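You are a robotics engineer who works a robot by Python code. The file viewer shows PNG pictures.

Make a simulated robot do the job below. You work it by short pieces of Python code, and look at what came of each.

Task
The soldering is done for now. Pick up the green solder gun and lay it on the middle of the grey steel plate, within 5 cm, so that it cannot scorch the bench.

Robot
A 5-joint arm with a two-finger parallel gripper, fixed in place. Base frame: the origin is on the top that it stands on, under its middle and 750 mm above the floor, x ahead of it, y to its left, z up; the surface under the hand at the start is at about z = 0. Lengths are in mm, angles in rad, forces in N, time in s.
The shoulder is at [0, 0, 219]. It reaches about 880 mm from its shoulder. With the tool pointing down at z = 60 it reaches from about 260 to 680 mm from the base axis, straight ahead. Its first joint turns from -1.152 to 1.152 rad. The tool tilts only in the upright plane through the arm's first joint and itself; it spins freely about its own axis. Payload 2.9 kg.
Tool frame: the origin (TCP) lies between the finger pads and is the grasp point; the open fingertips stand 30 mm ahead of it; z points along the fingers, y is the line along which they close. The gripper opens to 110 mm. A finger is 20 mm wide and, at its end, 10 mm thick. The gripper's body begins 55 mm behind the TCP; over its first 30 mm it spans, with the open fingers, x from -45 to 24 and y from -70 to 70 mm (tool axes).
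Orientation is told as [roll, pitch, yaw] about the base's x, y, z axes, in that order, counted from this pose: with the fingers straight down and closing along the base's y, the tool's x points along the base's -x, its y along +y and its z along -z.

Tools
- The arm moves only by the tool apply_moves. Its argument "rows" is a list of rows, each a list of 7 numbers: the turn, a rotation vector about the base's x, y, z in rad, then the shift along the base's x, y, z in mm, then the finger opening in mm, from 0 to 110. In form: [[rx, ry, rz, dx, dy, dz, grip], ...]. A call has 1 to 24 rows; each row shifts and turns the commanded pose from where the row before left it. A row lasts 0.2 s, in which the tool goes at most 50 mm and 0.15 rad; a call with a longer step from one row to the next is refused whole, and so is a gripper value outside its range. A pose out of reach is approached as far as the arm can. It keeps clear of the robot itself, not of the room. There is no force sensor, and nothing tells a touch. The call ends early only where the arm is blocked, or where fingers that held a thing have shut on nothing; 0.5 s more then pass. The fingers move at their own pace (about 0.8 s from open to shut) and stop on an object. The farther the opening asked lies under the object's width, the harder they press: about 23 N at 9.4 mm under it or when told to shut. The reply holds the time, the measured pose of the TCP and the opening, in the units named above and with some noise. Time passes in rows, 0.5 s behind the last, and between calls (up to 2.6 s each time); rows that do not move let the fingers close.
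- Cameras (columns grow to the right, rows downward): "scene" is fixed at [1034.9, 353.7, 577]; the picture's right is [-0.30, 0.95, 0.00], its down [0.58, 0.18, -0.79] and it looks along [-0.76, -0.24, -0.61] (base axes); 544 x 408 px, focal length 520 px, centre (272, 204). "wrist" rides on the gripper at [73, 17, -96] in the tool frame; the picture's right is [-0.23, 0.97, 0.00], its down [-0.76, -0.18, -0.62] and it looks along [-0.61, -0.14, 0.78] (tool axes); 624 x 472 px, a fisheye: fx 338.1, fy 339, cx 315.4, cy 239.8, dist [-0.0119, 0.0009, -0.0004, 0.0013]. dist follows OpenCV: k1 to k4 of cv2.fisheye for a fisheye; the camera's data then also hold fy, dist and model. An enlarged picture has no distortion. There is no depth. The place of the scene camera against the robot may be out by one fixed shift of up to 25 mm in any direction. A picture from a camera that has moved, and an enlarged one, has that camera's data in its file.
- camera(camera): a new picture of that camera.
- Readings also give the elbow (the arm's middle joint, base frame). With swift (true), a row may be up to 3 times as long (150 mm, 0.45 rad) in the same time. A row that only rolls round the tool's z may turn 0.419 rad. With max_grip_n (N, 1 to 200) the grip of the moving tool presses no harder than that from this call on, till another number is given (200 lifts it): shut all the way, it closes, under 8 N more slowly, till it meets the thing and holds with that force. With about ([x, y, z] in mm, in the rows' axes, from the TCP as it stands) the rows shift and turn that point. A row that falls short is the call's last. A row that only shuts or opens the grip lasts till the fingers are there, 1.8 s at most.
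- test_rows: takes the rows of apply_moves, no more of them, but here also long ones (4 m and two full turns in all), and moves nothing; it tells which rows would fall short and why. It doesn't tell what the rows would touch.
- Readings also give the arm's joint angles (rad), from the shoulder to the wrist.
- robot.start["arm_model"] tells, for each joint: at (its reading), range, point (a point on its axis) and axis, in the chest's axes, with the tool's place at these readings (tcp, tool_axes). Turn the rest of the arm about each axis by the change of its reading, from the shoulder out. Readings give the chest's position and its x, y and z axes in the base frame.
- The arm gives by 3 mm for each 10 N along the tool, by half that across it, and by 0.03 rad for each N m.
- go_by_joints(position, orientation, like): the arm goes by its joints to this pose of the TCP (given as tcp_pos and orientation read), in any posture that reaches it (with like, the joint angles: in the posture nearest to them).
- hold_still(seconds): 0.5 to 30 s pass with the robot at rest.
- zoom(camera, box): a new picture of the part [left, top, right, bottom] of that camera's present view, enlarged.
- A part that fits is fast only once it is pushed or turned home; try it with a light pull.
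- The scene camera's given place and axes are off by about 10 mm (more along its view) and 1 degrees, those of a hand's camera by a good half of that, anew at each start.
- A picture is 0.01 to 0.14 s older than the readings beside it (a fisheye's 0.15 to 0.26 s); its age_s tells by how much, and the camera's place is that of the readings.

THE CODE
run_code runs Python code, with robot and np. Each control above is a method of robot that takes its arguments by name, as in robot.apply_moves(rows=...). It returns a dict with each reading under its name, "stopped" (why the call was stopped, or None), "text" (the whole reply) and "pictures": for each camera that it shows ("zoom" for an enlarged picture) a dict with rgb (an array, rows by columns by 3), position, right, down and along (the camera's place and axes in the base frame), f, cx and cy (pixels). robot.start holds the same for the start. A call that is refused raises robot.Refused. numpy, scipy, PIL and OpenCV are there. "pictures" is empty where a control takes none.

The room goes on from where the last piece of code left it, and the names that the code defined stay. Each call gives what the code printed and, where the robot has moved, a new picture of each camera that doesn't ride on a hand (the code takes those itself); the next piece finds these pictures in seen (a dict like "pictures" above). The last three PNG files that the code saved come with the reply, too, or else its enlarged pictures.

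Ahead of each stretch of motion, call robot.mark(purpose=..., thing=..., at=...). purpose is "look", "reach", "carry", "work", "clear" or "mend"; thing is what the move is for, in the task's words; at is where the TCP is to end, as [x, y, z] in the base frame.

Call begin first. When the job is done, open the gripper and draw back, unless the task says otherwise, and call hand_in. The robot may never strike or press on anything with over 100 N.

Request:
begin()

```text
The code runs in /workdir/runs/start0.
t: 0.0
tcp_pos: [375.7, 318.4, 238.4]
orientation: [0.001, -0.001, 0.0]
width: 110.2
joint angles: [-0.703, 0.407, 0.0, 1.487, 0.0, 1.248, 0.703]
elbow: [123.3, 104.5, 520.0]
chest position: [0.3, 0.0, 220.0]
chest axes: [[1.0, 0.0, 0.0], [0.0, 1.0, 0.0], [0.0, 0.0, 1.0]]
at 0 s; pictures: scene
```

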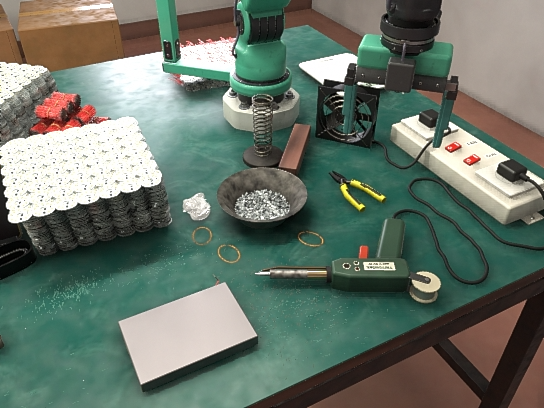

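```python
print({k:v for k,v in robot.start.items() if k!='pictures'})
p=robot.start['pictures']
for k,v in p.items(): print(k,{a:b for a,b in v.items() if a!='rgb'})
from PIL import Image
z1=robot.zoom(camera='scene',box=[240,190,460,330])
z2=robot.zoom(camera='scene',box=[100,260,280,400])
w=robot.camera(camera='wrist')
Image.fromarray(z1['pictures']['zoom']['rgb']).save('z1.png')
Image.fromarray(z2['pictures']['zoom']['rgb']).save('z2.png')
Image.fromarray(w['pictures']['wrist']['rgb']).save('w.png')
for r in (z1,z2,w):
  for k,v in r['pictures'].items(): print(k,v['rgb'].shape,{a:b for a,b in v.items() if a!='rgb'})
```

```text
{'stopped': None, 'text': 't: 0.0\ntcp_pos: [375.7, 318.4, 238.4]\norientation: [0.001, -0.001, 0.0]\nwidth: 110.2\njoint angles: [-0.703, 0.407, 0.0, 1.487, 0.0, 1.248, 0.703]\nelbow: [123.3, 104.5, 520.0]\nchest position: [0.3, 0.0, 220.0]\nchest axes: [[1.0, 0.0, 0.0], [0.0, 1.0, 0.0], [0.0, 0.0, 1.0]]', 't': 0.0, 'tcp_pos': [375.7, 318.4, 238.4], 'orientation': [0.001, -0.001, 0.0], 'width': 110.2, 'joint angles': [-0.703, 0.407, 0.0, 1.487, 0.0, 1.248, 0.703], 'elbow': [123.3, 104.5, 520.0], 'chest position': [0.3, 0.0, 220.0], 'chest axes': [[1.0, 0.0, 0.0], [0.0, 1.0, 0.0], [0.0, 0.0, 1.0]], 'arm_model': {'at': [-0.70284, 0.40666, 0.0, 1.4865, 0.0, 1.24843, 0.70284], 'range': [[-1.11701, 1.11701], [-1.46608, 2.05949], [0.0, 0.0], [0.03491, 2.56563], [0.0, 0.0], [-1.8675, 2.16421], [-3.00197, 3.00197]], 'point': [[0.0, 0.0, -119.0], [0.0, 0.0, 0.0], [30.8, 26.1, 93.7], [123.0, 104.2, 300.8], [208.8, 176.9, 293.9], [376.1, 318.6, 220.7], [376.1, 318.6, 154.7]], 'axis': [[0.0, 0.0, -1.0], [-0.6464, 0.763, 0.0], [0.0, 0.0, 0.0], [-0.6464, 0.763, 0.0], [0.0, 0.0, 0.0], [-0.6464, 0.763, 0.0], [0.0, 0.0, -1.0]], 'slides': [False, False, False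, False, False, False, False], 'tcp': [376.1, 318.6, 19.7], 'tool_axes': [[-1.0, 0.0, 0.0], [0.0, 1.0, 0.0], [0.0, 0.0, -1.0]]}}
scene {'position': array([1034.9,  353.7,  577. ]), 'right': array([-0.3001,  0.9539,  0.    ]), 'down': array([ 0.5827,  0.1833, -0.7917]), 'along': array([-0.7552, -0.2376, -0.6109]), 'f': 520.4, 'cx': 272.0, 'cy': 204.0, 'age_s': 0.107}
wrist {'position': array([302.4, 337.4, 335.4]), 'right': array([ 2.273e-01,  9.738e-01, -2.000e-04]), 'down': array([ 0.7619, -0.1777,  0.6228]), 'along': array([ 0.6065, -0.1417, -0.7823]), 'f': 338.1, 'cx': 315.4, 'cy': 239.8, 'fy': 339.0, 'dist': array([-0.0119,  0.0009, -0.0004,  0.0013]), 'model': 'fisheye', 'age_s': 0.17}
zoom (408, 544, 3) {'position': array([1034.9,  353.7,  577. ]), 'right': array([-0.3001,  0.9539,  0.    ]), 'down': array([ 0.5827,  0.1833, -0.7917]), 'along': array([-0.7552, -0.2376, -0.6109]), 'f': 1286.8, 'cx': 79.1, 'cy': 65.5, 'age_s': 0.107}
zoom (408, 544, 3) {'position': array([1034.9,  353.7,  577. ]), 'right': array([-0.3001,  0.9539,  0.    ]), 'down': array([ 0.5827,  0.1833, -0.7917]), 'along': array([-0.7552, -0.2376, -0.6109]), 'f': 1516.6, 'cx': 511.0, 'cy': -163.2, 'age_s': 0.107}
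wrist (472, 624, 3) {'position': array([302.4, 337.4, 335.4]), 'right': array([ 2.273e-01,  9.738e-01, -2.000e-04]), 'down': array([ 0.7619, -0.1777,  0.6228]), 'along': array([ 0.6065, -0.1417, -0.7823]), 'f': 338.1, 'cx': 315.4, 'cy': 239.8, 'fy': 339.0, 'dist': array([-0.0119,  0.0009, -0.0004,  0.0013]), 'model': 'fisheye', 'age_s': 0.17}
at 0 s; pictures: z1.png, z2.png, w.png
```

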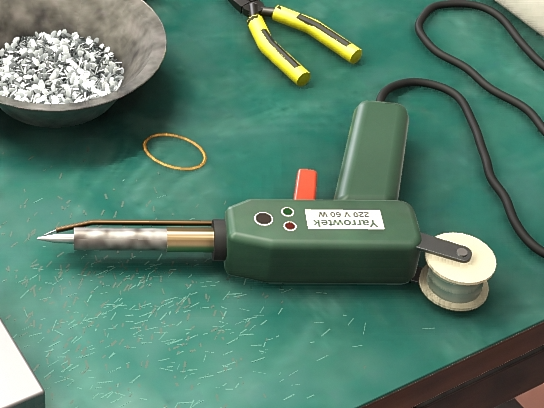

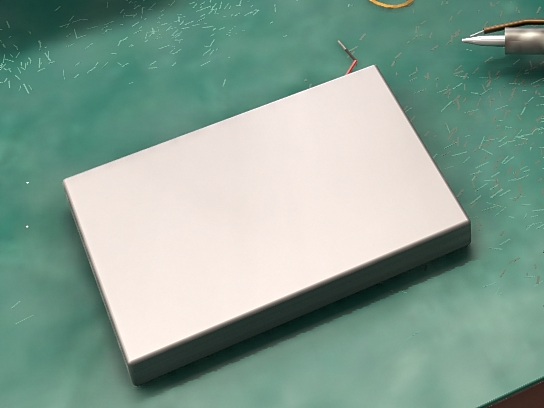

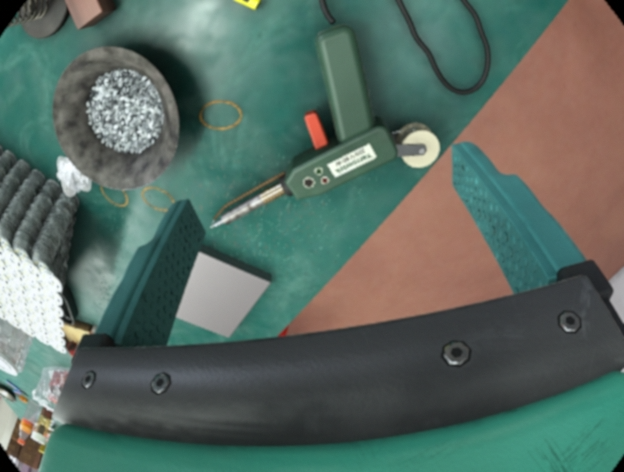

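```python
import cv2
def ray(c,u,v):
    if c.get('model')=='fisheye':
        K=np.array([[c['f'],0,c['cx']],[0,c['fy'],c['cy']],[0,0,1.]])
        x,y=cv2.fisheye.undistortPoints(np.array([[[u,v]]],float),K,np.array(c['dist'],float))[0,0]
    else:
        x=(u-c['cx'])/c['f'];y=(v-c['cy'])/c.get('fy',c['f'])
    d=np.array(c['along'])+x*np.array(c['right'])+y*np.array(c['down'])
    return np.array(c['position'],float),d/np.linalg.norm(d)
def onz(c,u,v,z):
    o,d=ray(c,u,v);return o+d*(z-o[2])/d[2]
def tri(rs):
    A=np.zeros((3,3));b=np.zeros(3)
    for o,d in rs:
        M=np.eye(3)-np.outer(d,d);A+=M;b+=M@o
    p=np.linalg.solve(A,b)
    return p,[np.linalg.norm(np.cross(p-o,d)) for o,d in rs]
def zoom(cam,box,name):
    r=robot.zoom(camera=cam,box=box)['pictures']['zoom']
    Image.fromarray(r['rgb']).save(name);print(name,r['rgb'].shape,{a:b for a,b in r.items() if a!='rgb'});return r
Z1=z1['pictures']['zoom'];Z2=z2['pictures']['zoom'];W0=w['pictures']['wrist'];S0=p['scene']
WZ1=zoom('wrist',[195,10,455,240],'wz1.png')
WZ2=zoom('wrist',[150,220,310,350],'wz2.png')
Z3=zoom('scene',[320,20,500,160],'z3.png')
```

```text
wz1.png (624, 624, 3) {'position': array([302.4, 337.4, 335.4]), 'right': array([ 2.273e-01,  9.738e-01, -2.000e-04]), 'down': array([ 0.7619, -0.1777,  0.6228]), 'along': array([ 0.6065, -0.1417, -0.7823]), 'f': 632.6, 'cx': 285.6, 'cy': 589.5, 'age_s': 0.17}
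wz2.png (624, 624, 3) {'position': array([302.4, 337.4, 335.4]), 'right': array([ 2.273e-01,  9.738e-01, -2.000e-04]), 'down': array([ 0.7619, -0.1777,  0.6228]), 'along': array([ 0.6065, -0.1417, -0.7823]), 'f': 1153.4, 'cx': 642.4, 'cy': 135.1, 'age_s': 0.17}
z3.png (408, 544, 3) {'position': array([1034.9,  353.7,  577. ]), 'right': array([-0.3001,  0.9539,  0.    ]), 'down': array([ 0.5827,  0.1833, -0.7917]), 'along': array([-0.7552, -0.2376, -0.6109]), 'f': 1516.6, 'cx': -130.2, 'cy': 536.2, 'age_s': 0.107}
at 0 s; pictures: wz1.png, wz2.png, z3.png
```

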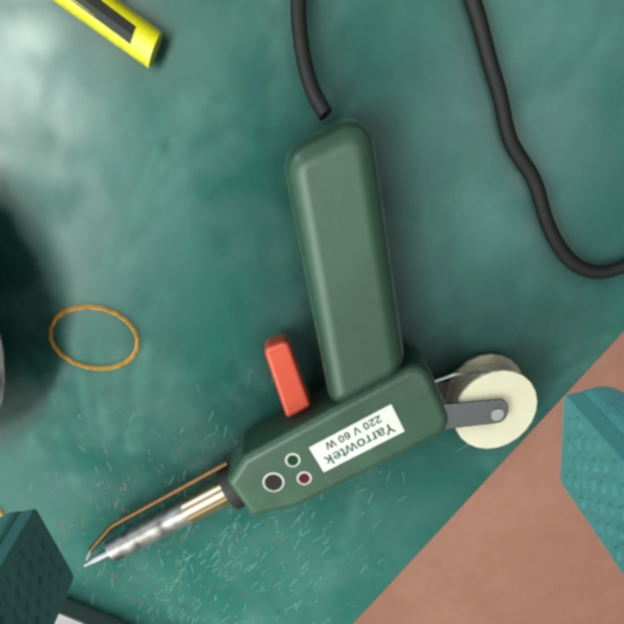

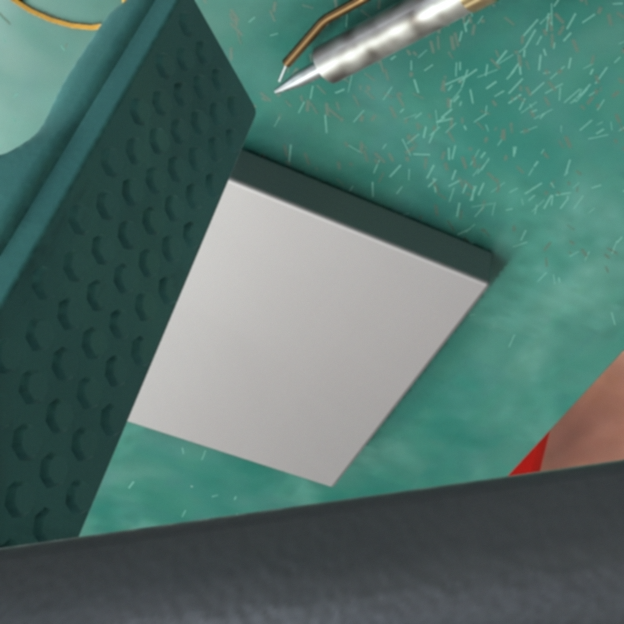

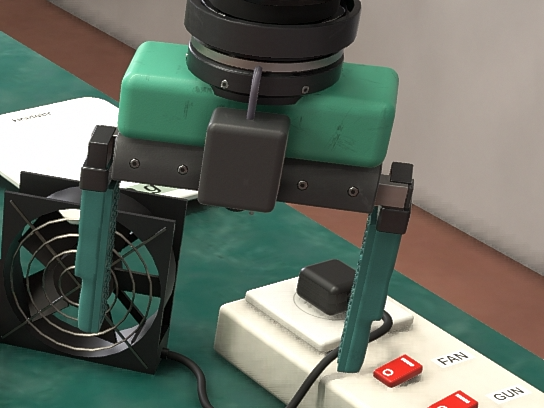

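```python
np.set_printoptions(precision=1,suppress=True)
m={'tip':((37,238),(84,566)),'bigscrew':((263,218),(273,482)),'greenled':((287.5,211),(292.5,460)),'redled':((289.5,226),(304,478.5)),
'spoolaxle':((463,252),(498,414)),'lab1':((305,209),(309,447)),'lab2':((381,210),(391,404)),'lab3':((385,230),(404,431)),'lab4':((307,229),(324,472)),
'trig':((307,171),(277,343)),'plier':((303,77),(154,50)),'ring':((175,152),(94,338)),'cord':((381,98),(324,114))}
for k,(a,b) in m.items():
    P,e=tri([ray(Z1,*a),ray(WZ1,*b)]);print(k,P,np.array(e))
for k,(a,b) in {'pl_c1':((470,221),(488,284)),'pl_c2':((129,363),(332,486)),'pl_c1b':((470,243),(492,252)),'tip':((462,40),(276,93))}.items():
    P,e=tri([ray(Z2,*a),ray(WZ2,*b)]);print(k,P,np.array(e))
for z in (15,20,25):
  print(z,[onz(Z2,*q,z) for q in [(64,180),(374,65),(470,221),(129,363)]])
# fingertips
def proj(c,P):
    d=np.array(P,float)-c['position'];return np.array([c['cx']+c['f']*(d@c['right'])/(d@c['along']),c['cy']+c['f']*(d@c['down'])/(d@c['along'])])
for s in (-1,1):
  for yy in (55,65):
    print(proj(Z3,[375.7+10,318.4+s*yy,208.4]))
```

```text
tip [506.5 159.1  10. ] [1.4 1.4]
bigscrew [466.3 291.8  27.3] [0.2 0.2]
greenled [455.8 305.   27.3] [0.3 0.3]
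redled [468.1 308.6  27.2] [0.4 0.4]
spoolaxle [455.7 411.7  24.8] [2. 2.]
lab1 [450.6 315.   27. ] [0.4 0.4]
lab2 [437.1 359.8  26.7] [0.8 0.8]
lab3 [453.3 364.4  26.4] [1. 1.]
lab4 [467.  319.5  26.7] [0.9 0.9]
trig [399.1 309.6  12. ] [0.7 0.7]
plier [278.9 287.6  -5.3] [0.2 0.2]
ring [381.2 215.9 -10.4] [1.4 1.4]
cord [314.6 348.   16.8] [2.4 2.4]
pl_c1 [615.4 201.2   9.5] [0.7 0.7]
pl_c2 [728.7  87.2   9.8] [1. 1.]
pl_c1b [614.6 200.9  -8. ] [0.4 0.4]
tip [506.7 159.5  10.4] [1.4 1.4]
15 [array([654.4,  14.2,  15. ]), array([541.9, 125.7,  15. ]), array([619.7, 203.4,  15. ]), array([731.9,  90.8,  15. ])]
20 [array([657.8,  17.2,  20. ]), array([546.3, 127.7,  20. ]), array([623.4, 204.8,  20. ]), array([734.6,  93.1,  20. ])]
25 [array([661.2,  20.2,  25. ]), array([550.7, 129.7,  25. ]), array([627.1, 206.1,  25. ]), array([737.3,  95.5,  25. ])]
[ 93.5 324.2]
[ 73.2 321.1]
[325.6 359.4]
[347.6 362.7]
at 0 s; pictures: none, as the robot has not moved
```

```python
WF1=zoom('wrist',[90,180,250,350],'wf1.png')
WF2=zoom('wrist',[430,130,600,300],'wf2.png')
ZB=zoom('scene',[205,50,325,140],'zb.png')
tcp=np.array([375.7,318.4,238.4])
for c,s in ((WF1,-1),(WF2,1)):
    for dx in (-10,10):
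        for yy in (55,65):
            print(s,dx,yy,proj(c,tcp+[dx,s*yy,-30]))
print(proj(ZB,[0,0,0]),proj(ZB,[0,0,50]),proj(ZB,[0,0,100]))
```

```text
wf1.png (624, 624, 3) {'position': array([302.4, 337.4, 335.4]), 'right': array([ 0.2,  1. , -0. ]), 'down': array([ 0.8, -0.2,  0.6]), 'along': array([ 0.6, -0.1, -0.8]), 'f': 982.2, 'cx': 816.5, 'cy': 217.2, 'age_s': 0.17}
wf2.png (624, 624, 3) {'position': array([302.4, 337.4, 335.4]), 'right': array([ 0.2,  1. , -0. ]), 'down': array([ 0.8, -0.2,  0.6]), 'along': array([ 0.6, -0.1, -0.8]), 'f': 737.0, 'cx': -261.0, 'cy': 392.4, 'age_s': 0.17}
zb.png (408, 544, 3) {'position': array([1034.9,  353.7,  577. ]), 'right': array([-0.3,  1. ,  0. ]), 'down': array([ 0.6,  0.2, -0.8]), 'along': array([-0.8, -0.2, -0.6]), 'f': 2359.2, 'cx': 303.7, 'cy': 698.1, 'age_s': 0.107}
-1 -10 55 [434.5  99.8]
-1 -10 65 [374.2 112.6]
-1 10 55 [491.3 202. ]
-1 10 65 [435.  212.9]
1 -10 55 [ 13.9 185.3]
1 -10 65 [ 71.5 173.1]
1 10 55 [ 14.  280.3]
1 10 65 [ 66.8 270. ]
[251.8 289.3] [250.4 200.2] [249.  106.3]
at 0 s; pictures: wf1.png, wf2.png, zb.png
```

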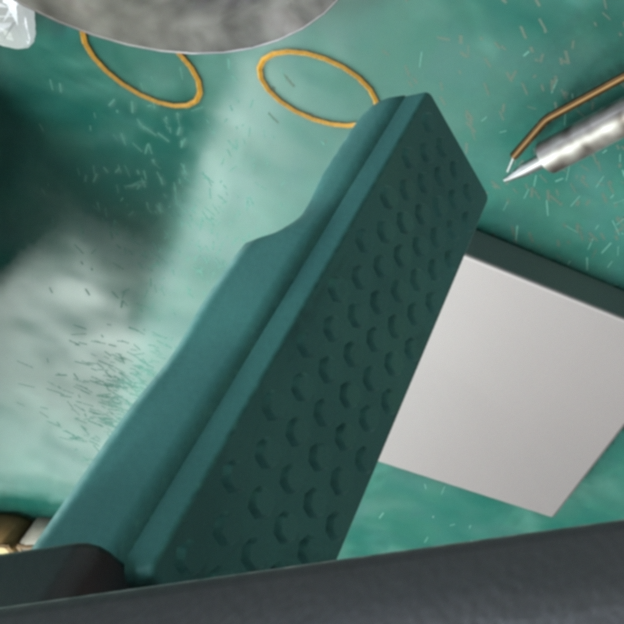

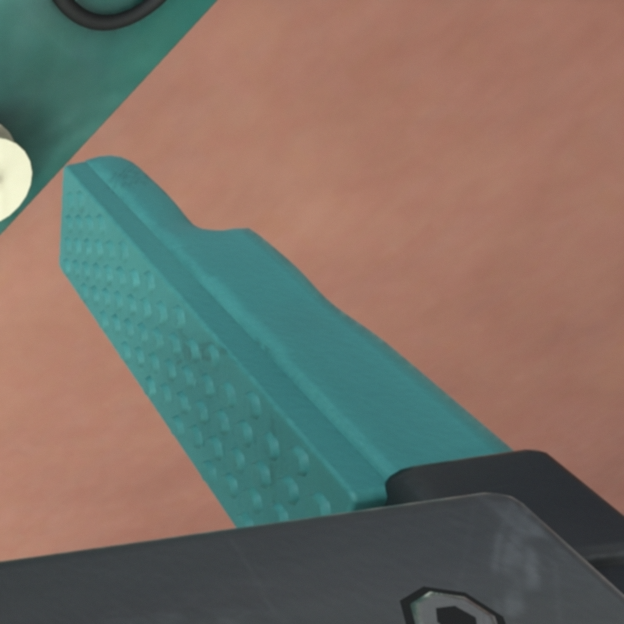

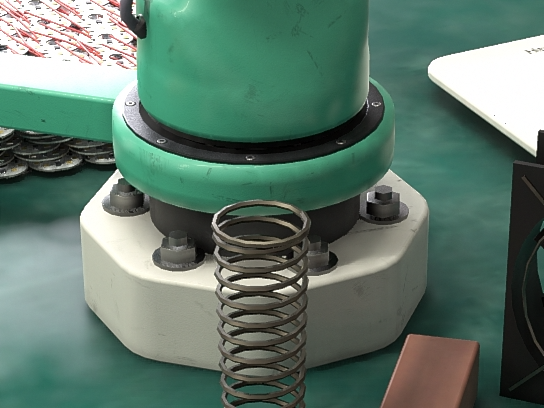

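```python
from scipy.optimize import least_squares
from scipy.spatial.transform import Rotation as R
for c,q in ((WF1,(428,93)),(WF1,(487,197)),(WF2,(65,167)),(WF2,(61,266))): print(onz(c,*q,208.4)-tcp)
ZF=zoom('scene',[335,85,455,160],'zf.png')
ZR=zoom('scene',[175,190,335,300],'zr.png')
WR=zoom('wrist',[60,70,260,240],'wr.png')
```

```text
[-11.3 -55.4 -30. ]
[  8.9 -55.2 -30. ]
[-11.4  63.8 -30. ]
[  8.8  63.9 -30. ]
zf.png (408, 544, 3) {'position': array([1034.9,  353.7,  577. ]), 'right': array([-0.3,  1. ,  0. ]), 'down': array([ 0.6,  0.2, -0.8]), 'along': array([-0.8, -0.2, -0.6]), 'f': 2359.2, 'cx': -285.6, 'cy': 573.5, 'age_s': 0.107}
zr.png (408, 544, 3) {'position': array([1034.9,  353.7,  577. ]), 'right': array([-0.3,  1. ,  0. ]), 'down': array([ 0.6,  0.2, -0.8]), 'along': array([-0.8, -0.2, -0.6]), 'f': 1769.4, 'cx': 329.8, 'cy': 64.6, 'age_s': 0.107}
wr.png (624, 624, 3) {'position': array([302.4, 337.4, 335.4]), 'right': array([ 0.2,  1. , -0. ]), 'down': array([ 0.8, -0.2,  0.6]), 'along': array([ 0.6, -0.1, -0.8]), 'f': 680.6, 'cx': 736.3, 'cy': 555.7, 'age_s': 0.17}
at 0 s; pictures: zf.png, zr.png, wr.png
```

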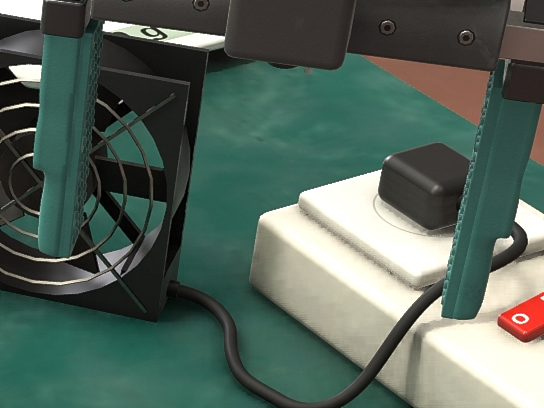

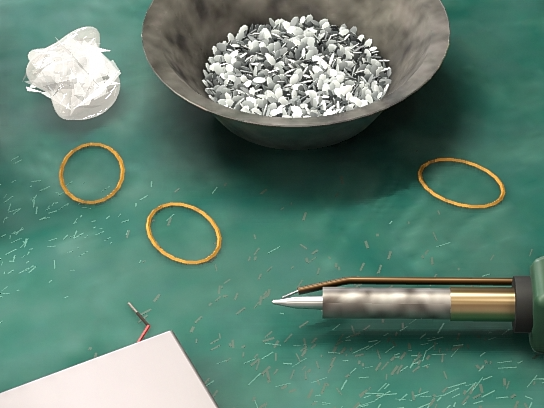

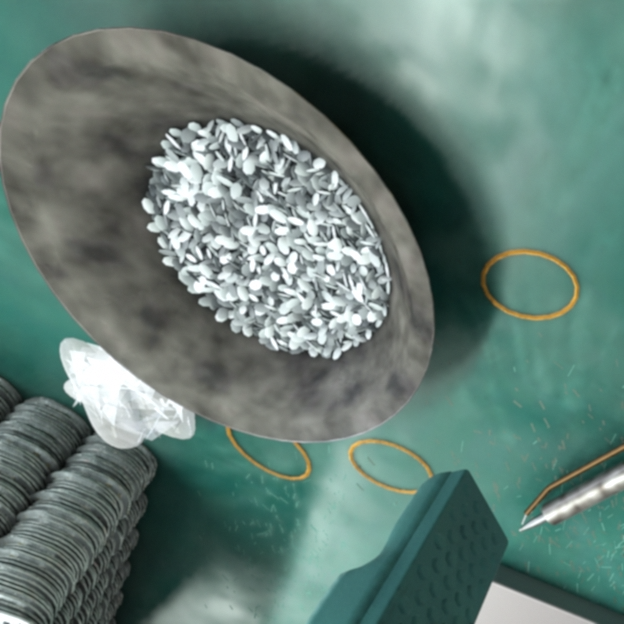

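```python
R0=np.diag([-1.,1,-1])
def Rtool(o): return R.from_euler('xyz',o).as_matrix()@R0
def adj(c,x,kind,Rt=R0):
    c=dict(c)
    if kind=='s': dp=x[0:3];dr=x[3:6]
    else: dp=Rt@x[6:9];dr=Rt@x[9:12]
    M=R.from_rotvec(dr).as_matrix()
    c['position']=np.array(c['position'])+dp
    for k in('right','down','along'): c[k]=M@np.array(c[k])
    return c
obs={}
for k,(a,b) in m.items():
    if k in('cord','trig','plier'):continue
    obs[k]=[(Z1,'s',R0,a),(WZ1,'w',R0,b)]
obs['tip']+= [(ZR,'s',R0,(272,302)),(WR,'w',R0,(519,530))]
obs['ring']=[(ZR,'s',R0,(461.5,182.5)),(WR,'w',R0,(530,285))]
obs['ring2']=[(ZR,'s',R0,(183.5,233)),(WR,'w',R0,(392,466.5))]
obs['ring3']=[(ZR,'s',R0,(92,173)),(WR,'w',R0,(269,447))]
for k,(a,b) in {'pl_c1':((470,221),(488,284)),'pl_c2':((129,363),(332,486)),'pl_c1b':((470,243),(492,252))}.items():
    obs[k]=[(Z2,'s',R0,a),(WZ2,'w',R0,b)]
def solve(obs):
    names=list(obs)
    P0=np.array([tri([ray(c,*q) for c,_,_,q in obs[k]])[0] for k in names])
    def res(x):
        r=list(x[0:3]/14)+list(x[3:6]/0.012)+list(x[6:9]/4)+list(x[9:12]/0.007)+[(x[12]-55)/2,(x[13]-30)/2]
        h=x[12];L=x[13]
        P=x[14:].reshape(-1,3)
        for k,Pk in zip(names,P):
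            for c,kind,Rt,q in obs[k]:
                r+=list((proj(adj(c,x,kind,Rt),Pk)-q)/1.5)
            if k.startswith('ring'): r.append((Pk[2]-1)/1.5)
            if k=='pl_c1b': r.append(Pk[2]/1.5)
        for c,q,dx,s in ((WF1,(428,93),-10,-1),(WF1,(487,197),10,-1),(WF2,(65,167),-10,1),(WF2,(61,266),10,1)):
            r+=list((proj(adj(c,x,'w'),tcp+[dx,s*h,-L])-q)/3)
        for q,s in (((70,257),-1),((442,317),1)):
            r+=list((proj(adj(ZF,x,'s'),tcp+[10,s*h,-L])-q)/4)
        r.append((proj(adj(ZB,x,'s'),[0,0,100])[0]-253.5)/2)
        return np.array(r)
    x0=np.r_[np.zeros(12),55,30,P0.ravel()]
    s=least_squares(res,x0,x_scale='jac',loss='soft_l1')
    return s,dict(zip(names,s.x[14:].reshape(-1,3)))
s,P=solve(obs);X=s.x
np.set_printoptions(precision=3);print(X[:14],s.cost,np.abs(s.fun).max());np.set_printoptions(precision=1)
print(s.fun[-13:])
for k in P:print(k,P[k])
zt=(P['pl_c1'][2]+P['pl_c2'][2])/2
C=np.array([onz(adj(Z2,X,'s'),*q,zt) for q in [(64,180),(374,65),(470,221),(129,363)]]);print(C,C.mean(0))
def rect(c,z,x0,x1,y0,y1,sc,name,step=20):
    xs=np.arange(x0,x1,1/sc);ys=np.arange(y0,y1,1/sc)
    XX,YY=np.meshgrid(xs,ys,indexing='ij')
    d=np.stack([XX,YY,np.full_like(XX,z)],-1)-c['position']
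    u=c['cx']+c['f']*(d@c['right'])/(d@c['along']);v=c['cy']+c['f']*(d@c['down'])/(d@c['along'])
    im=cv2.remap(np.ascontiguousarray(c['rgb']),u.astype('f4'),v.astype('f4'),cv2.INTER_CUBIC)
    ov=im.copy()
    for xx in range(int(x0),int(x1),step):
        r=int((xx-x0)*sc);cv2.line(ov,(0,r),(im.shape[1],r),(255,255,255),1)
    for yy in range(int(y0),int(y1),step):
        r=int((yy-y0)*sc);cv2.line(ov,(r,0),(r,im.shape[0]),(255,255,255),1)
    im=cv2.addWeighted(im,.75,ov,.25,0)
    for xx in range(int(x0),int(x1),step): cv2.putText(im,str(xx),(0,int((xx-x0)*sc)+4),0,.4,(255,255,0),1)
    for yy in range(int(y0),int(y1),step): cv2.putText(im,str(yy),(int((yy-y0)*sc)-12,im.shape[0]-4),0,.4,(255,255,0),1)
    Image.fromarray(im).save(name);return im
_=rect(adj(WZ1,X,'w'),22,280,540,140,460,3,'top.png')
_=rect(adj(S0,X,'s'),3,50,800,-50,650,1.2,'tops.png',50)
```

```text
[-3.841 -4.919  2.363  0.001  0.004 -0.    -3.82  -4.515  3.605  0.002
 -0.005  0.001 56.895 27.587] 4.487045192155924 1.2064987169130852
[-0.1 -0.6  0.4  0.5 -0.  -0.4 -0.2  0.6 -0.9  0.4  0.1 -0.1  0.1]
tip [505.2 157.8  18.1]
bigscrew [465.3 288.2  36.3]
greenled [455.1 301.1  36.5]
redled [467.1 304.6  36.1]
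spoolaxle [455.2 405.2  33.8]
lab1 [450.  310.9  36.3]
lab2 [436.9 354.5  36.3]
lab3 [452.7 359.1  35.6]
lab4 [466.  315.2  35.7]
ring [383.1 214.5   1.2]
ring2 [458.3  96.8   0.8]
ring3 [431.3  37.5   0.9]
pl_c1 [612.3 198.6  16.5]
pl_c2 [724.9  85.7  16. ]
pl_c1b [611.6 198.4  -0.5]
[[647.2   8.8  16.3]
 [533.8 120.5  16.3]
 [612.1 198.7  16.3]
 [725.1  85.8  16.3]] [629.6 103.4  16.3]
at 0 s; pictures: top.png, tops.png
```

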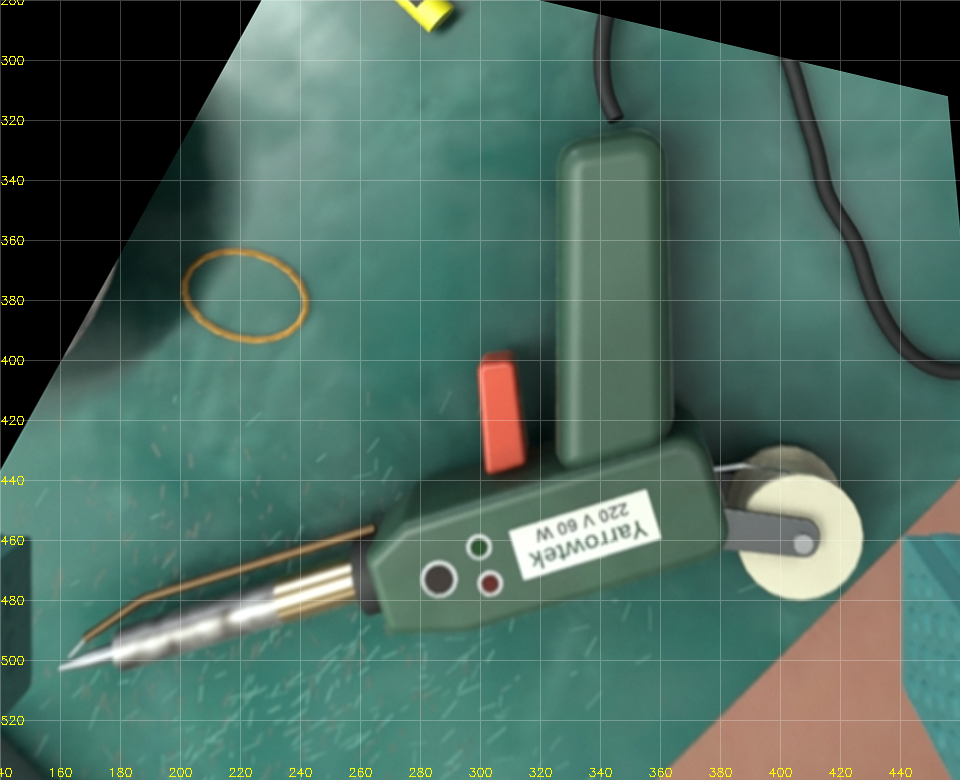

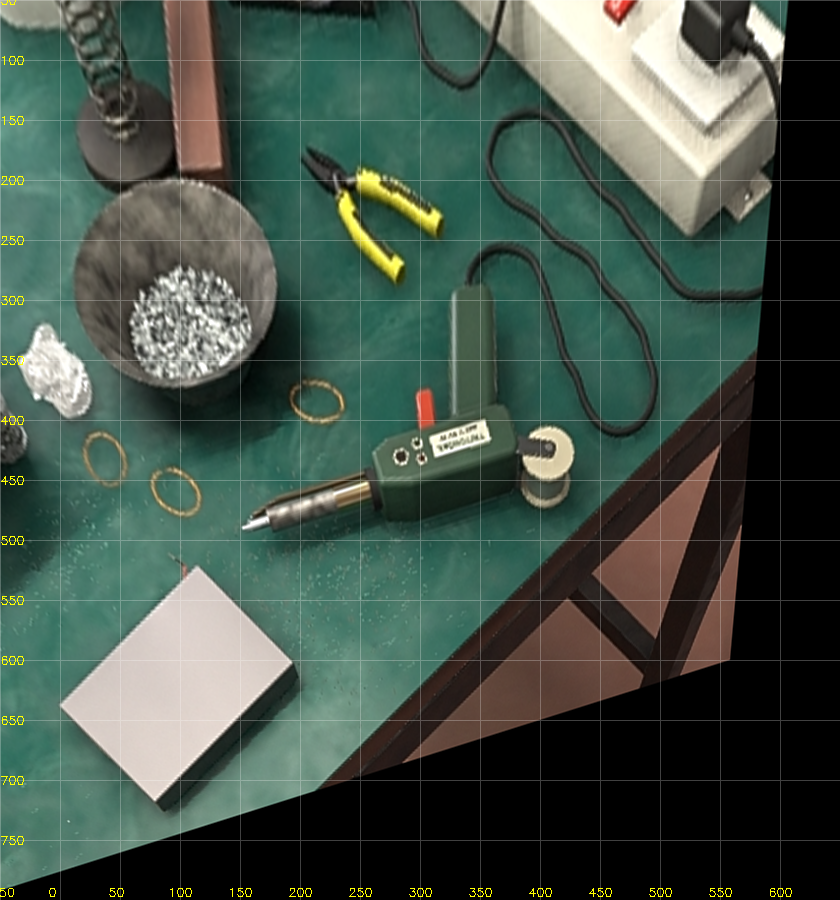

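```python
cmd=np.array([376.0,318.5,239.0]);yaw=0.0;grip=110.
def plan(to,n,yaw_to=None,g=None):
    yaw_to=yaw if yaw_to is None else yaw_to; g=grip if g is None else g
    t=np.linspace(0,1,n+1);sm=t*t*(3-2*t)
    return [[0,0,float((yaw_to-yaw)*(sm[i+1]-sm[i]))]+[float(a) for a in (np.array(to)-cmd)*(sm[i+1]-sm[i])]+[float(grip+(g-grip)*t[i+1])] for i in range(n)]
def do(rows,**k):
    global cmd,yaw,grip
    r=robot.apply_moves(rows=rows,**k);a=np.array(rows)
    cmd=cmd+a[:,3:6].sum(0);yaw+=a[:,2].sum();grip=a[-1,6]
    print(r['text'],r['stopped'],'cmd',cmd);return r
robot.mark(purpose='reach',thing='green solder gun',at=[379,344,34])
r1=do(plan([379,344,90],6,0.015,70))
Image.fromarray(robot.camera(camera='wrist')['pictures']['wrist']['rgb']).save('w1.png')
WA=zoom('wrist',[170,60,490,380],'wa.png')
ZA=zoom('scene',[300,160,460,310],'za.png')
```

```text
t: 1.8
tcp_pos: [378.6, 342.0, 88.0]
orientation: [-0.003, 0.005, 0.008]
width: 70.1
joint angles: [-0.737, 0.637, 0.0, 1.595, 0.0, 0.913, 0.726]
elbow: [169.3, 151.4, 474.5]
joints allow a turn about the tool's z of: [2.269, -3.665]
chest position: [0.3, 0.0, 220.0]
chest axes: [[1.0, 0.0, 0.0], [0.0, 1.0, 0.0], [0.0, 0.0, 1.0]] None cmd [379. 344.  90.]
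wa.png (624, 624, 3) {'position': array([304.9, 362.1, 184.4]), 'right': array([ 0.2,  1. , -0. ]), 'down': array([ 0.8, -0.2,  0.6]), 'along': array([ 0.6, -0.1, -0.8]), 'f': 538.2, 'cx': 277.6, 'cy': 357.8, 'age_s': 0.17}
za.png (408, 544, 3) {'position': array([1034.9,  353.7,  577. ]), 'right': array([-0.3,  1. ,  0. ]), 'down': array([ 0.6,  0.2, -0.8]), 'along': array([-0.8, -0.2, -0.6]), 'f': 1415.5, 'cx': -21.8, 'cy': 119.7, 'age_s': 0.107}
at 2 s; pictures: scene, w1.png, wa.png, za.png
```

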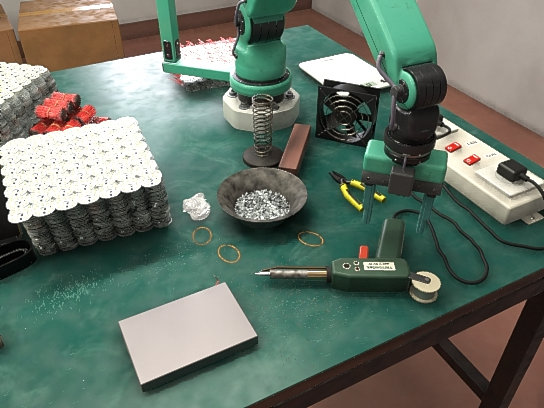

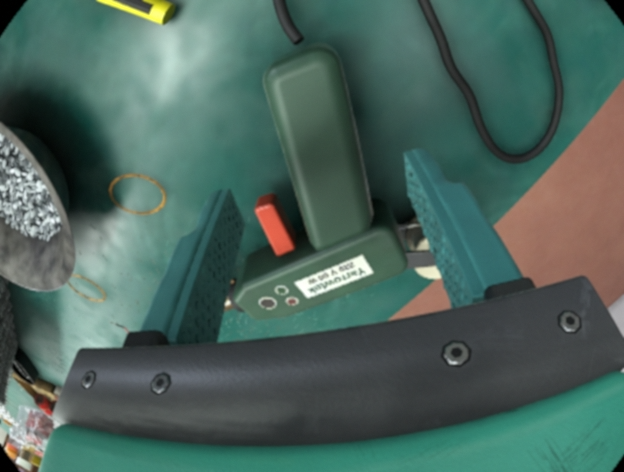

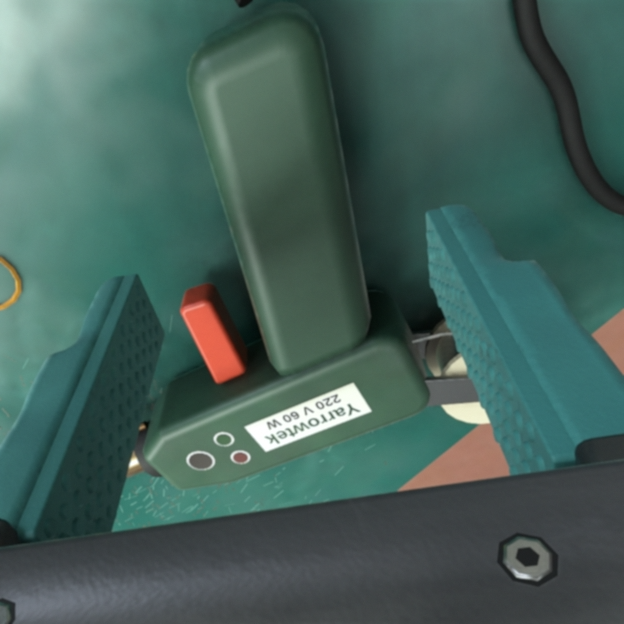

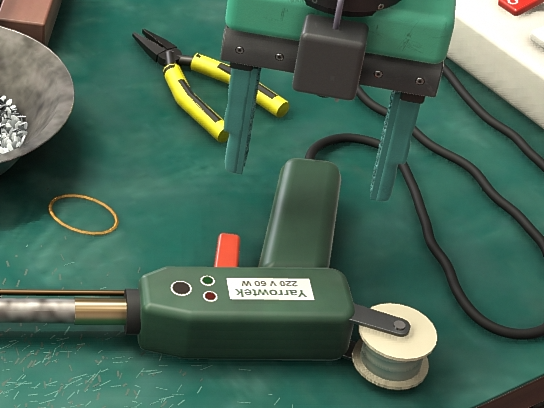

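```python
Rt1=Rtool(r1['orientation'])
new={'bigscrew':(201,460.5),'greenled':(224,439),'redled':(240.5,457.5),'lab1':(244.5,426),'lab2':(354,382),'lab3':(372,411),'lab4':(266,452)}
for k,q in new.items():
    print(k,proj(adj(WA,X,'w',Rt1),P[k]),q);obs[k].append((WA,'w',Rt1,q))
s,P=solve(obs);X=s.x
np.set_printoptions(precision=3);print(X[:14],s.cost,np.abs(s.fun).max());np.set_printoptions(precision=1)
for k in P:print(k,P[k])
ca=adj(WA,X,'w',Rt1);t1=np.array(r1['tcp_pos'])
for q in [(137,275),(164,335),(426,212),(429,272)]: print(onz(ca,*q,t1[2]-X[13]))
print('trig',tri([ray(ca,197,304),ray(adj(WZ1,X,'w'),277,346),ray(adj(Z1,X,'s'),307,170)]))
zt=(P['pl_c1'][2]+P['pl_c2'][2])/2
C=np.array([onz(adj(Z2,X,'s'),*q,zt) for q in [(64,180),(374,65),(470,221),(129,363)]]);print(C,C.mean(0))
_=rect(ca,25,310,490,250,440,5,'top.png',10)
```

```text
bigscrew [196.6 458.6] (201, 460.5)
greenled [220.  437.3] (224, 439)
redled [236.8 455.4] (240.5, 457.5)
lab1 [240.9 424.2] (244.5, 426)
lab2 [349.9 380.1] (354, 382)
lab3 [367.5 408.1] (372, 411)
lab4 [261.9 448.9] (266, 452)
[-3.653 -6.409  3.764  0.008  0.002  0.001 -2.819 -5.831  4.129 -0.005
 -0.013 -0.002 56.876 27.709] 6.440838240845196 1.8405309101039886
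tip [507.  159.6  18.1]
bigscrew [466.8 289.8  36.8]
greenled [456.5 302.6  36.9]
redled [468.5 306.   36.8]
spoolaxle [456.4 406.6  34.8]
lab1 [451.3 312.3  36.8]
lab2 [438.1 356.   36.9]
lab3 [454.1 360.6  36.7]
lab4 [467.5 316.8  36.7]
ring [384.9 216.1   1.3]
ring2 [460.3  98.9   0.5]
ring3 [433.6  39.8   0.3]
pl_c1 [614.2 200.6  17.4]
pl_c2 [727.1  88.2  16.9]
pl_c1b [613.6 200.5   0.3]
[368.4 306.8  60.3]
[387.9 306.9  60.3]
[367.3 379.5  60.3]
[383.8 379.5  60.3]
trig (array([402.3, 307.2,  24.3]), [np.float64(0.6487934983527208), np.float64(0.42114001304193566), np.float64(0.622930096209579)])
[[650.1  11.9  17.2]
 [536.6 122.8  17.2]
 [614.1 200.7  17.2]
 [727.3  88.4  17.2]] [632.  105.9  17.2]
at 2 s; pictures: top.png
```

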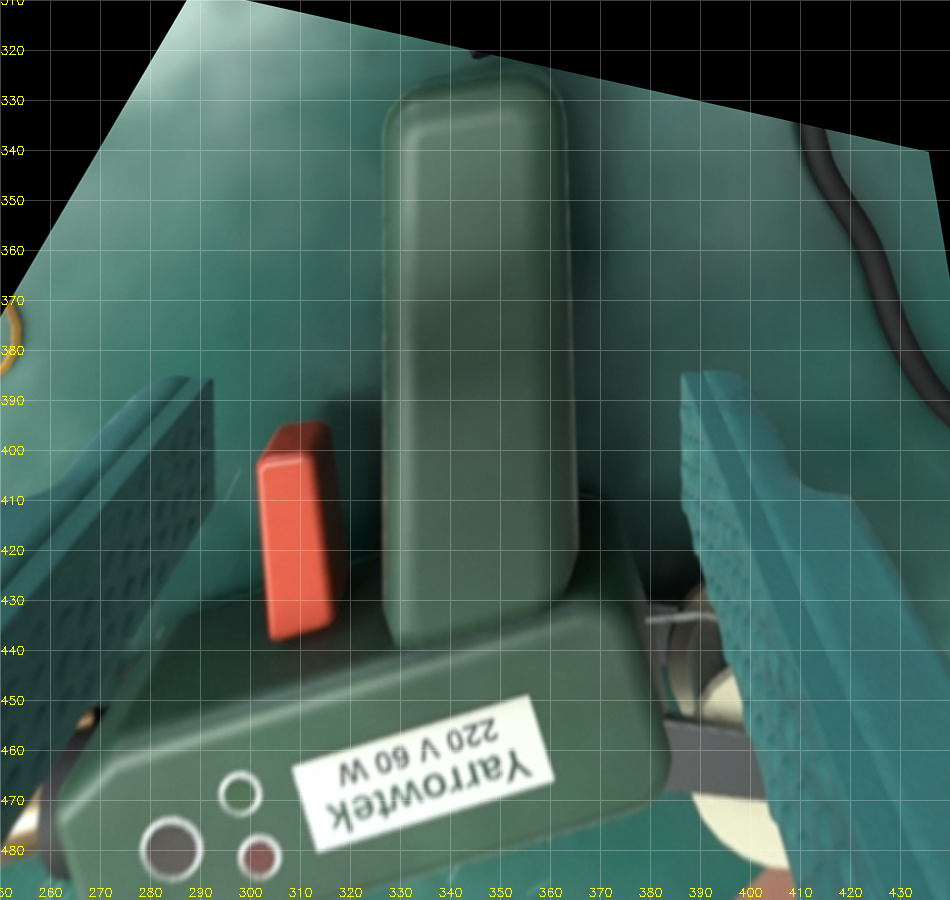

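```python
robot.mark(purpose='reach',thing='green solder gun',at=[383,345,34])
rows=plan(cmd+[4.5,2.8,-54],4,0.022,70)+[[0,0,0,0,0,0,70],[0,0,0,0,0,0,0]]
r2=do(rows)
Image.fromarray(robot.camera(camera='wrist')['pictures']['wrist']['rgb']).save('w2.png')
WB=zoom('wrist',[170,60,490,380],'wb.png')
ZB2=zoom('scene',[245,170,460,320],'zb.png')
```

```text
t: 4.0
tcp_pos: [382.8, 345.5, 35.0]
orientation: [0.001, 0.0, 0.019]
width: 37.4
joint angles: [-0.737, 0.74, 0.0, 1.597, 0.0, 0.805, 0.717]
elbow: [188.8, 168.5, 448.6]
joints allow a turn about the tool's z of: [2.269, -3.665]
chest position: [0.3, 0.0, 220.0]
chest axes: [[1.0, 0.0, 0.0], [0.0, 1.0, 0.0], [0.0, 0.0, 1.0]] None cmd [383.5 346.8  36. ]
wb.png (624, 624, 3) {'position': array([308.9, 364.1, 130.3]), 'right': array([0.2, 1. , 0. ]), 'down': array([ 0.8, -0.2,  0.6]), 'along': array([ 0.6, -0.1, -0.8]), 'f': 538.2, 'cx': 277.6, 'cy': 357.8, 'age_s': 0.163}
zb.png (408, 544, 3) {'position': array([1034.9,  353.7,  577. ]), 'right': array([-0.3,  1. ,  0. ]), 'down': array([ 0.6,  0.2, -0.8]), 'along': array([-0.8, -0.2, -0.6]), 'f': 1316.8, 'cx': 68.3, 'cy': 100.3, 'age_s': 0.067}
at 4 s; pictures: scene, w2.png, wb.png, zb.png
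```

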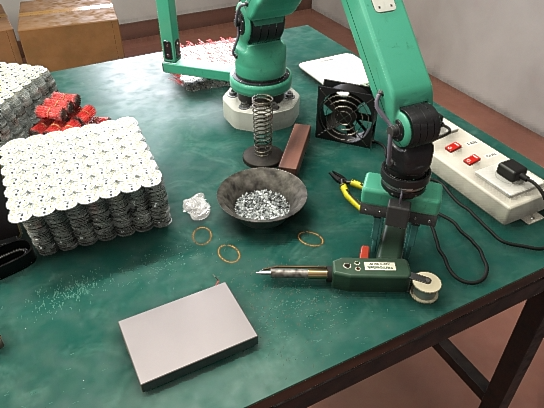

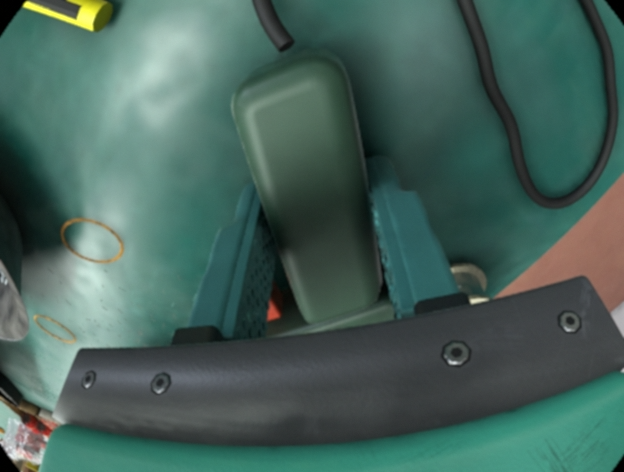

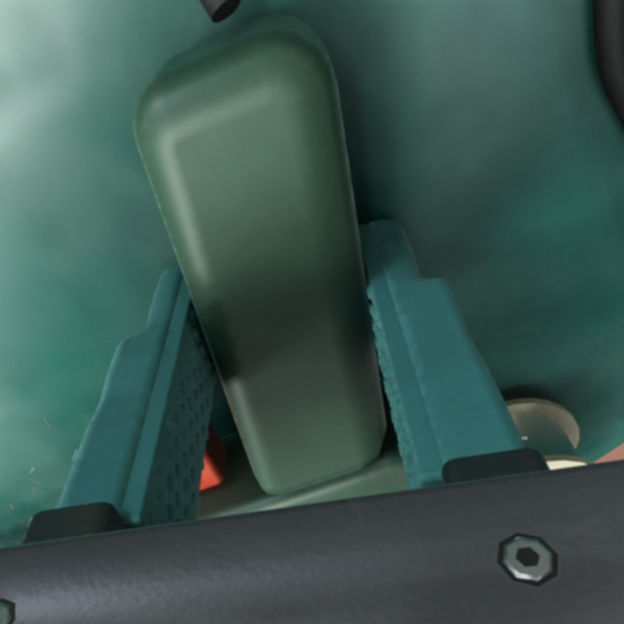

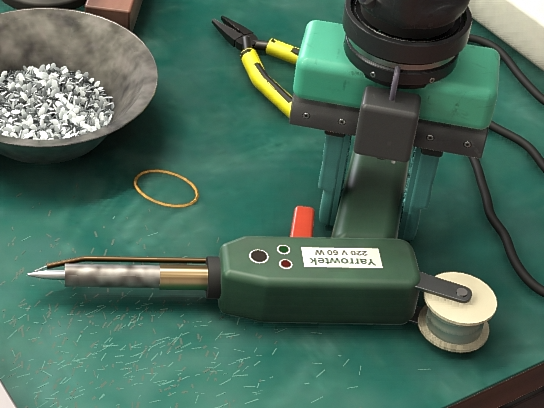

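```python
G=cmd.copy()
robot.mark(purpose='carry',thing='green solder gun',at=[573,148,52])
rows=[[0,0,0,0,0,6,0],[0,0,0,0,0,16,0],[0,0,0,3,-3,20,0],[0,0,0,7,-7,16,0]]
r3=do(rows)
Image.fromarray(robot.camera(camera='wrist')['pictures']['wrist']['rgb']).save('w3.png')
ZC=zoom('scene',[235,150,460,320],'zc.png')
```

```text
t: 5.2
tcp_pos: [393.9, 334.3, 92.3]
orientation: [-0.002, 0.0, 0.018]
width: 37.4
joint angles: [-0.705, 0.644, 0.0, 1.567, 0.0, 0.932, 0.688]
elbow: [174.6, 148.8, 472.9]
joints allow a turn about the tool's z of: [2.269, -3.665]
chest position: [0.3, 0.0, 220.0]
chest axes: [[1.0, 0.0, 0.0], [0.0, 1.0, 0.0], [0.0, 0.0, 1.0]] None cmd [393.5 336.8  94. ]
zc.png (408, 544, 3) {'position': array([1034.9,  353.7,  577. ]), 'right': array([-0.3,  1. ,  0. ]), 'down': array([ 0.6,  0.2, -0.8]), 'along': array([-0.8, -0.2, -0.6]), 'f': 1249.0, 'cx': 90.8, 'cy': 129.6, 'age_s': 0.066}
at 5 s; pictures: scene, w3.png, zc.png
```

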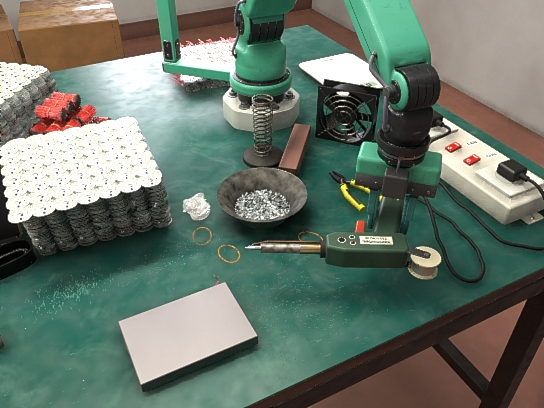

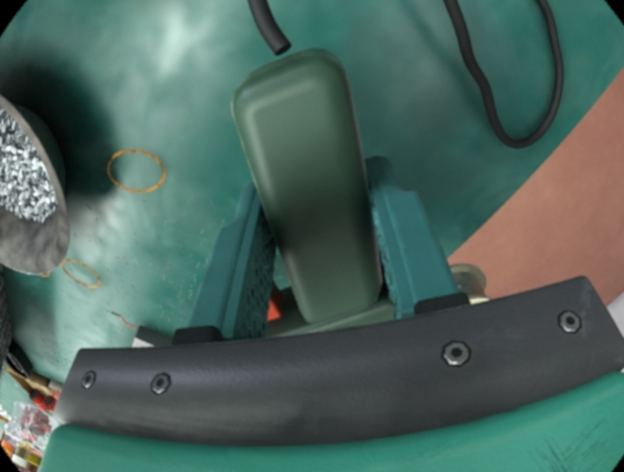

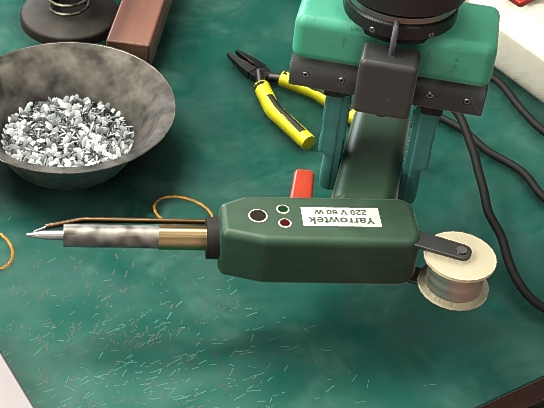

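```python
T=G+[190,-197,17.2]
n=10;t=np.linspace(0,1,n+1);sm=t*t*(3-2*t)
pts=np.c_[cmd[0]+(T[0]-cmd[0])*sm,cmd[1]+(T[1]-cmd[1])*sm,cmd[2]+(T[2]+18-cmd[2])*np.clip((t-.5)/.5,0,1)**2*(3-2*np.clip((t-.5)/.5,0,1))]
rows=[[0,0,0,*map(float,d),0] for d in np.diff(pts,axis=0)]
tr=robot.test_rows(rows=rows);print(tr['text'])
r4=do(rows)
Image.fromarray(robot.camera(camera='wrist')['pictures']['wrist']['rgb']).save('w4.png')
ZD=zoom('scene',[40,215,300,408],'zd.png')
ZE=zoom('scene',[240,130,544,340],'ze.png')
sh=np.array(r4['tcp_pos'])-np.array(r2['tcp_pos'])
for k in('tip','bigscrew','spoolaxle'):print(k,proj(adj(ZD,X,'s'),P[k]+sh))
```

```text
every row is in reach
t: 7.5
tcp_pos: [573.0, 150.6, 72.5]
orientation: [-0.001, 0.004, 0.018]
width: 37.4
joint angles: [-0.258, 0.887, 0.0, 1.189, 0.0, 1.07, 0.241]
elbow: [271.9, 73.1, 413.3]
joints allow a turn about the tool's z of: [2.618, -3.142]
chest position: [0.3, 0.0, 220.0]
chest axes: [[1.0, 0.0, 0.0], [0.0, 1.0, 0.0], [0.0, 0.0, 1.0]] None cmd [573.5 149.8  71.2]
zd.png (408, 544, 3) {'position': array([1034.9,  353.7,  577. ]), 'right': array([-0.3,  1. ,  0. ]), 'down': array([ 0.6,  0.2, -0.8]), 'along': array([-0.8, -0.2, -0.6]), 'f': 1088.9, 'cx': 485.4, 'cy': -18.8, 'age_s': 0.083}
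ze.png (408, 544, 3) {'position': array([1034.9,  353.7,  577. ]), 'right': array([-0.3,  1. ,  0. ]), 'down': array([ 0.6,  0.2, -0.8]), 'along': array([-0.8, -0.2, -0.6]), 'f': 931.3, 'cx': 57.3, 'cy': 148.5, 'age_s': 0.083}
tip [ 44.3 225.8]
bigscrew [264.6 207.7]
spoolaxle [455.3 244.5]
at 8 s; pictures: scene, w4.png, zd.png, ze.png
```

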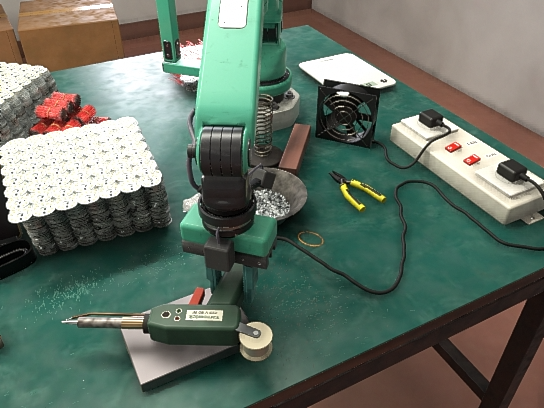

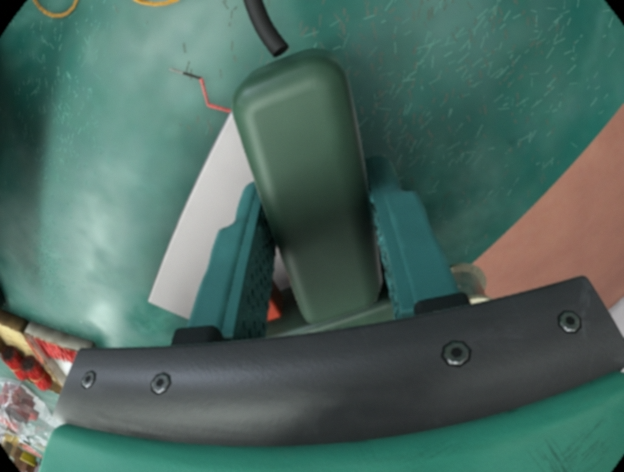

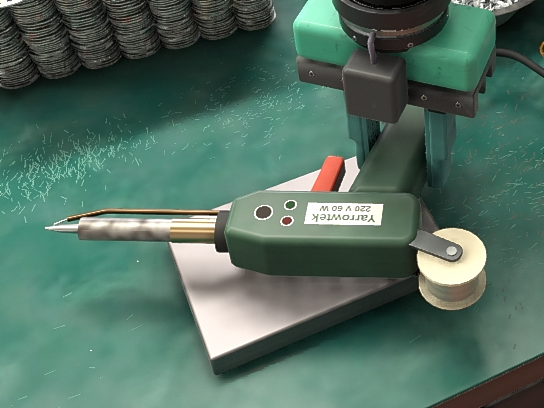

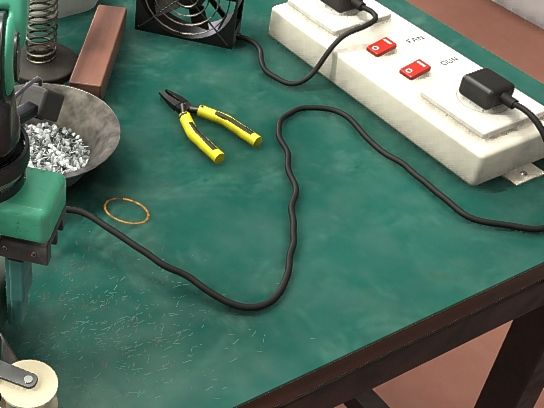

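```python
rows=[[0,0,0,-0.5,-1,-6,0],[0,0,0,-0.5,-1,-7,0],[0,0,0,0,0,-4.5,0],[0,0,0,0,0,-2,0]]
r5=do(rows)
Image.fromarray(robot.camera(camera='wrist')['pictures']['wrist']['rgb']).save('w5.png')
ZD2=zoom('scene',[40,215,300,408],'zd.png')
sh=np.array(r5['tcp_pos'])-np.array(r2['tcp_pos'])
for k in('tip','bigscrew','spoolaxle'):print(k,proj(adj(ZD2,X,'s'),P[k]+sh))
```

```text
t: 8.6
tcp_pos: [570.9, 149.0, 52.2]
orientation: [-0.001, -0.001, 0.019]
width: 37.4
joint angles: [-0.253, 0.904, 0.0, 1.215, 0.0, 1.021, 0.236]
elbow: [275.7, 67.2, 405.1]
joints allow a turn about the tool's z of: [2.618, -3.142]
chest position: [0.3, 0.0, 220.0]
chest axes: [[1.0, 0.0, 0.0], [0.0, 1.0, 0.0], [0.0, 0.0, 1.0]] None cmd [572.5 147.8  51.7]
zd.png (408, 544, 3) {'position': array([1034.9,  353.7,  577. ]), 'right': array([-0.3,  1. ,  0. ]), 'down': array([ 0.6,  0.2, -0.8]), 'along': array([-0.8, -0.2, -0.6]), 'f': 1088.9, 'cx': 485.4, 'cy': -18.8, 'age_s': 0.066}
tip [ 52. 244.]
bigscrew [267.7 226.6]
spoolaxle [454.2 263.1]
at 9 s; pictures: scene, w5.png, zd.png
```

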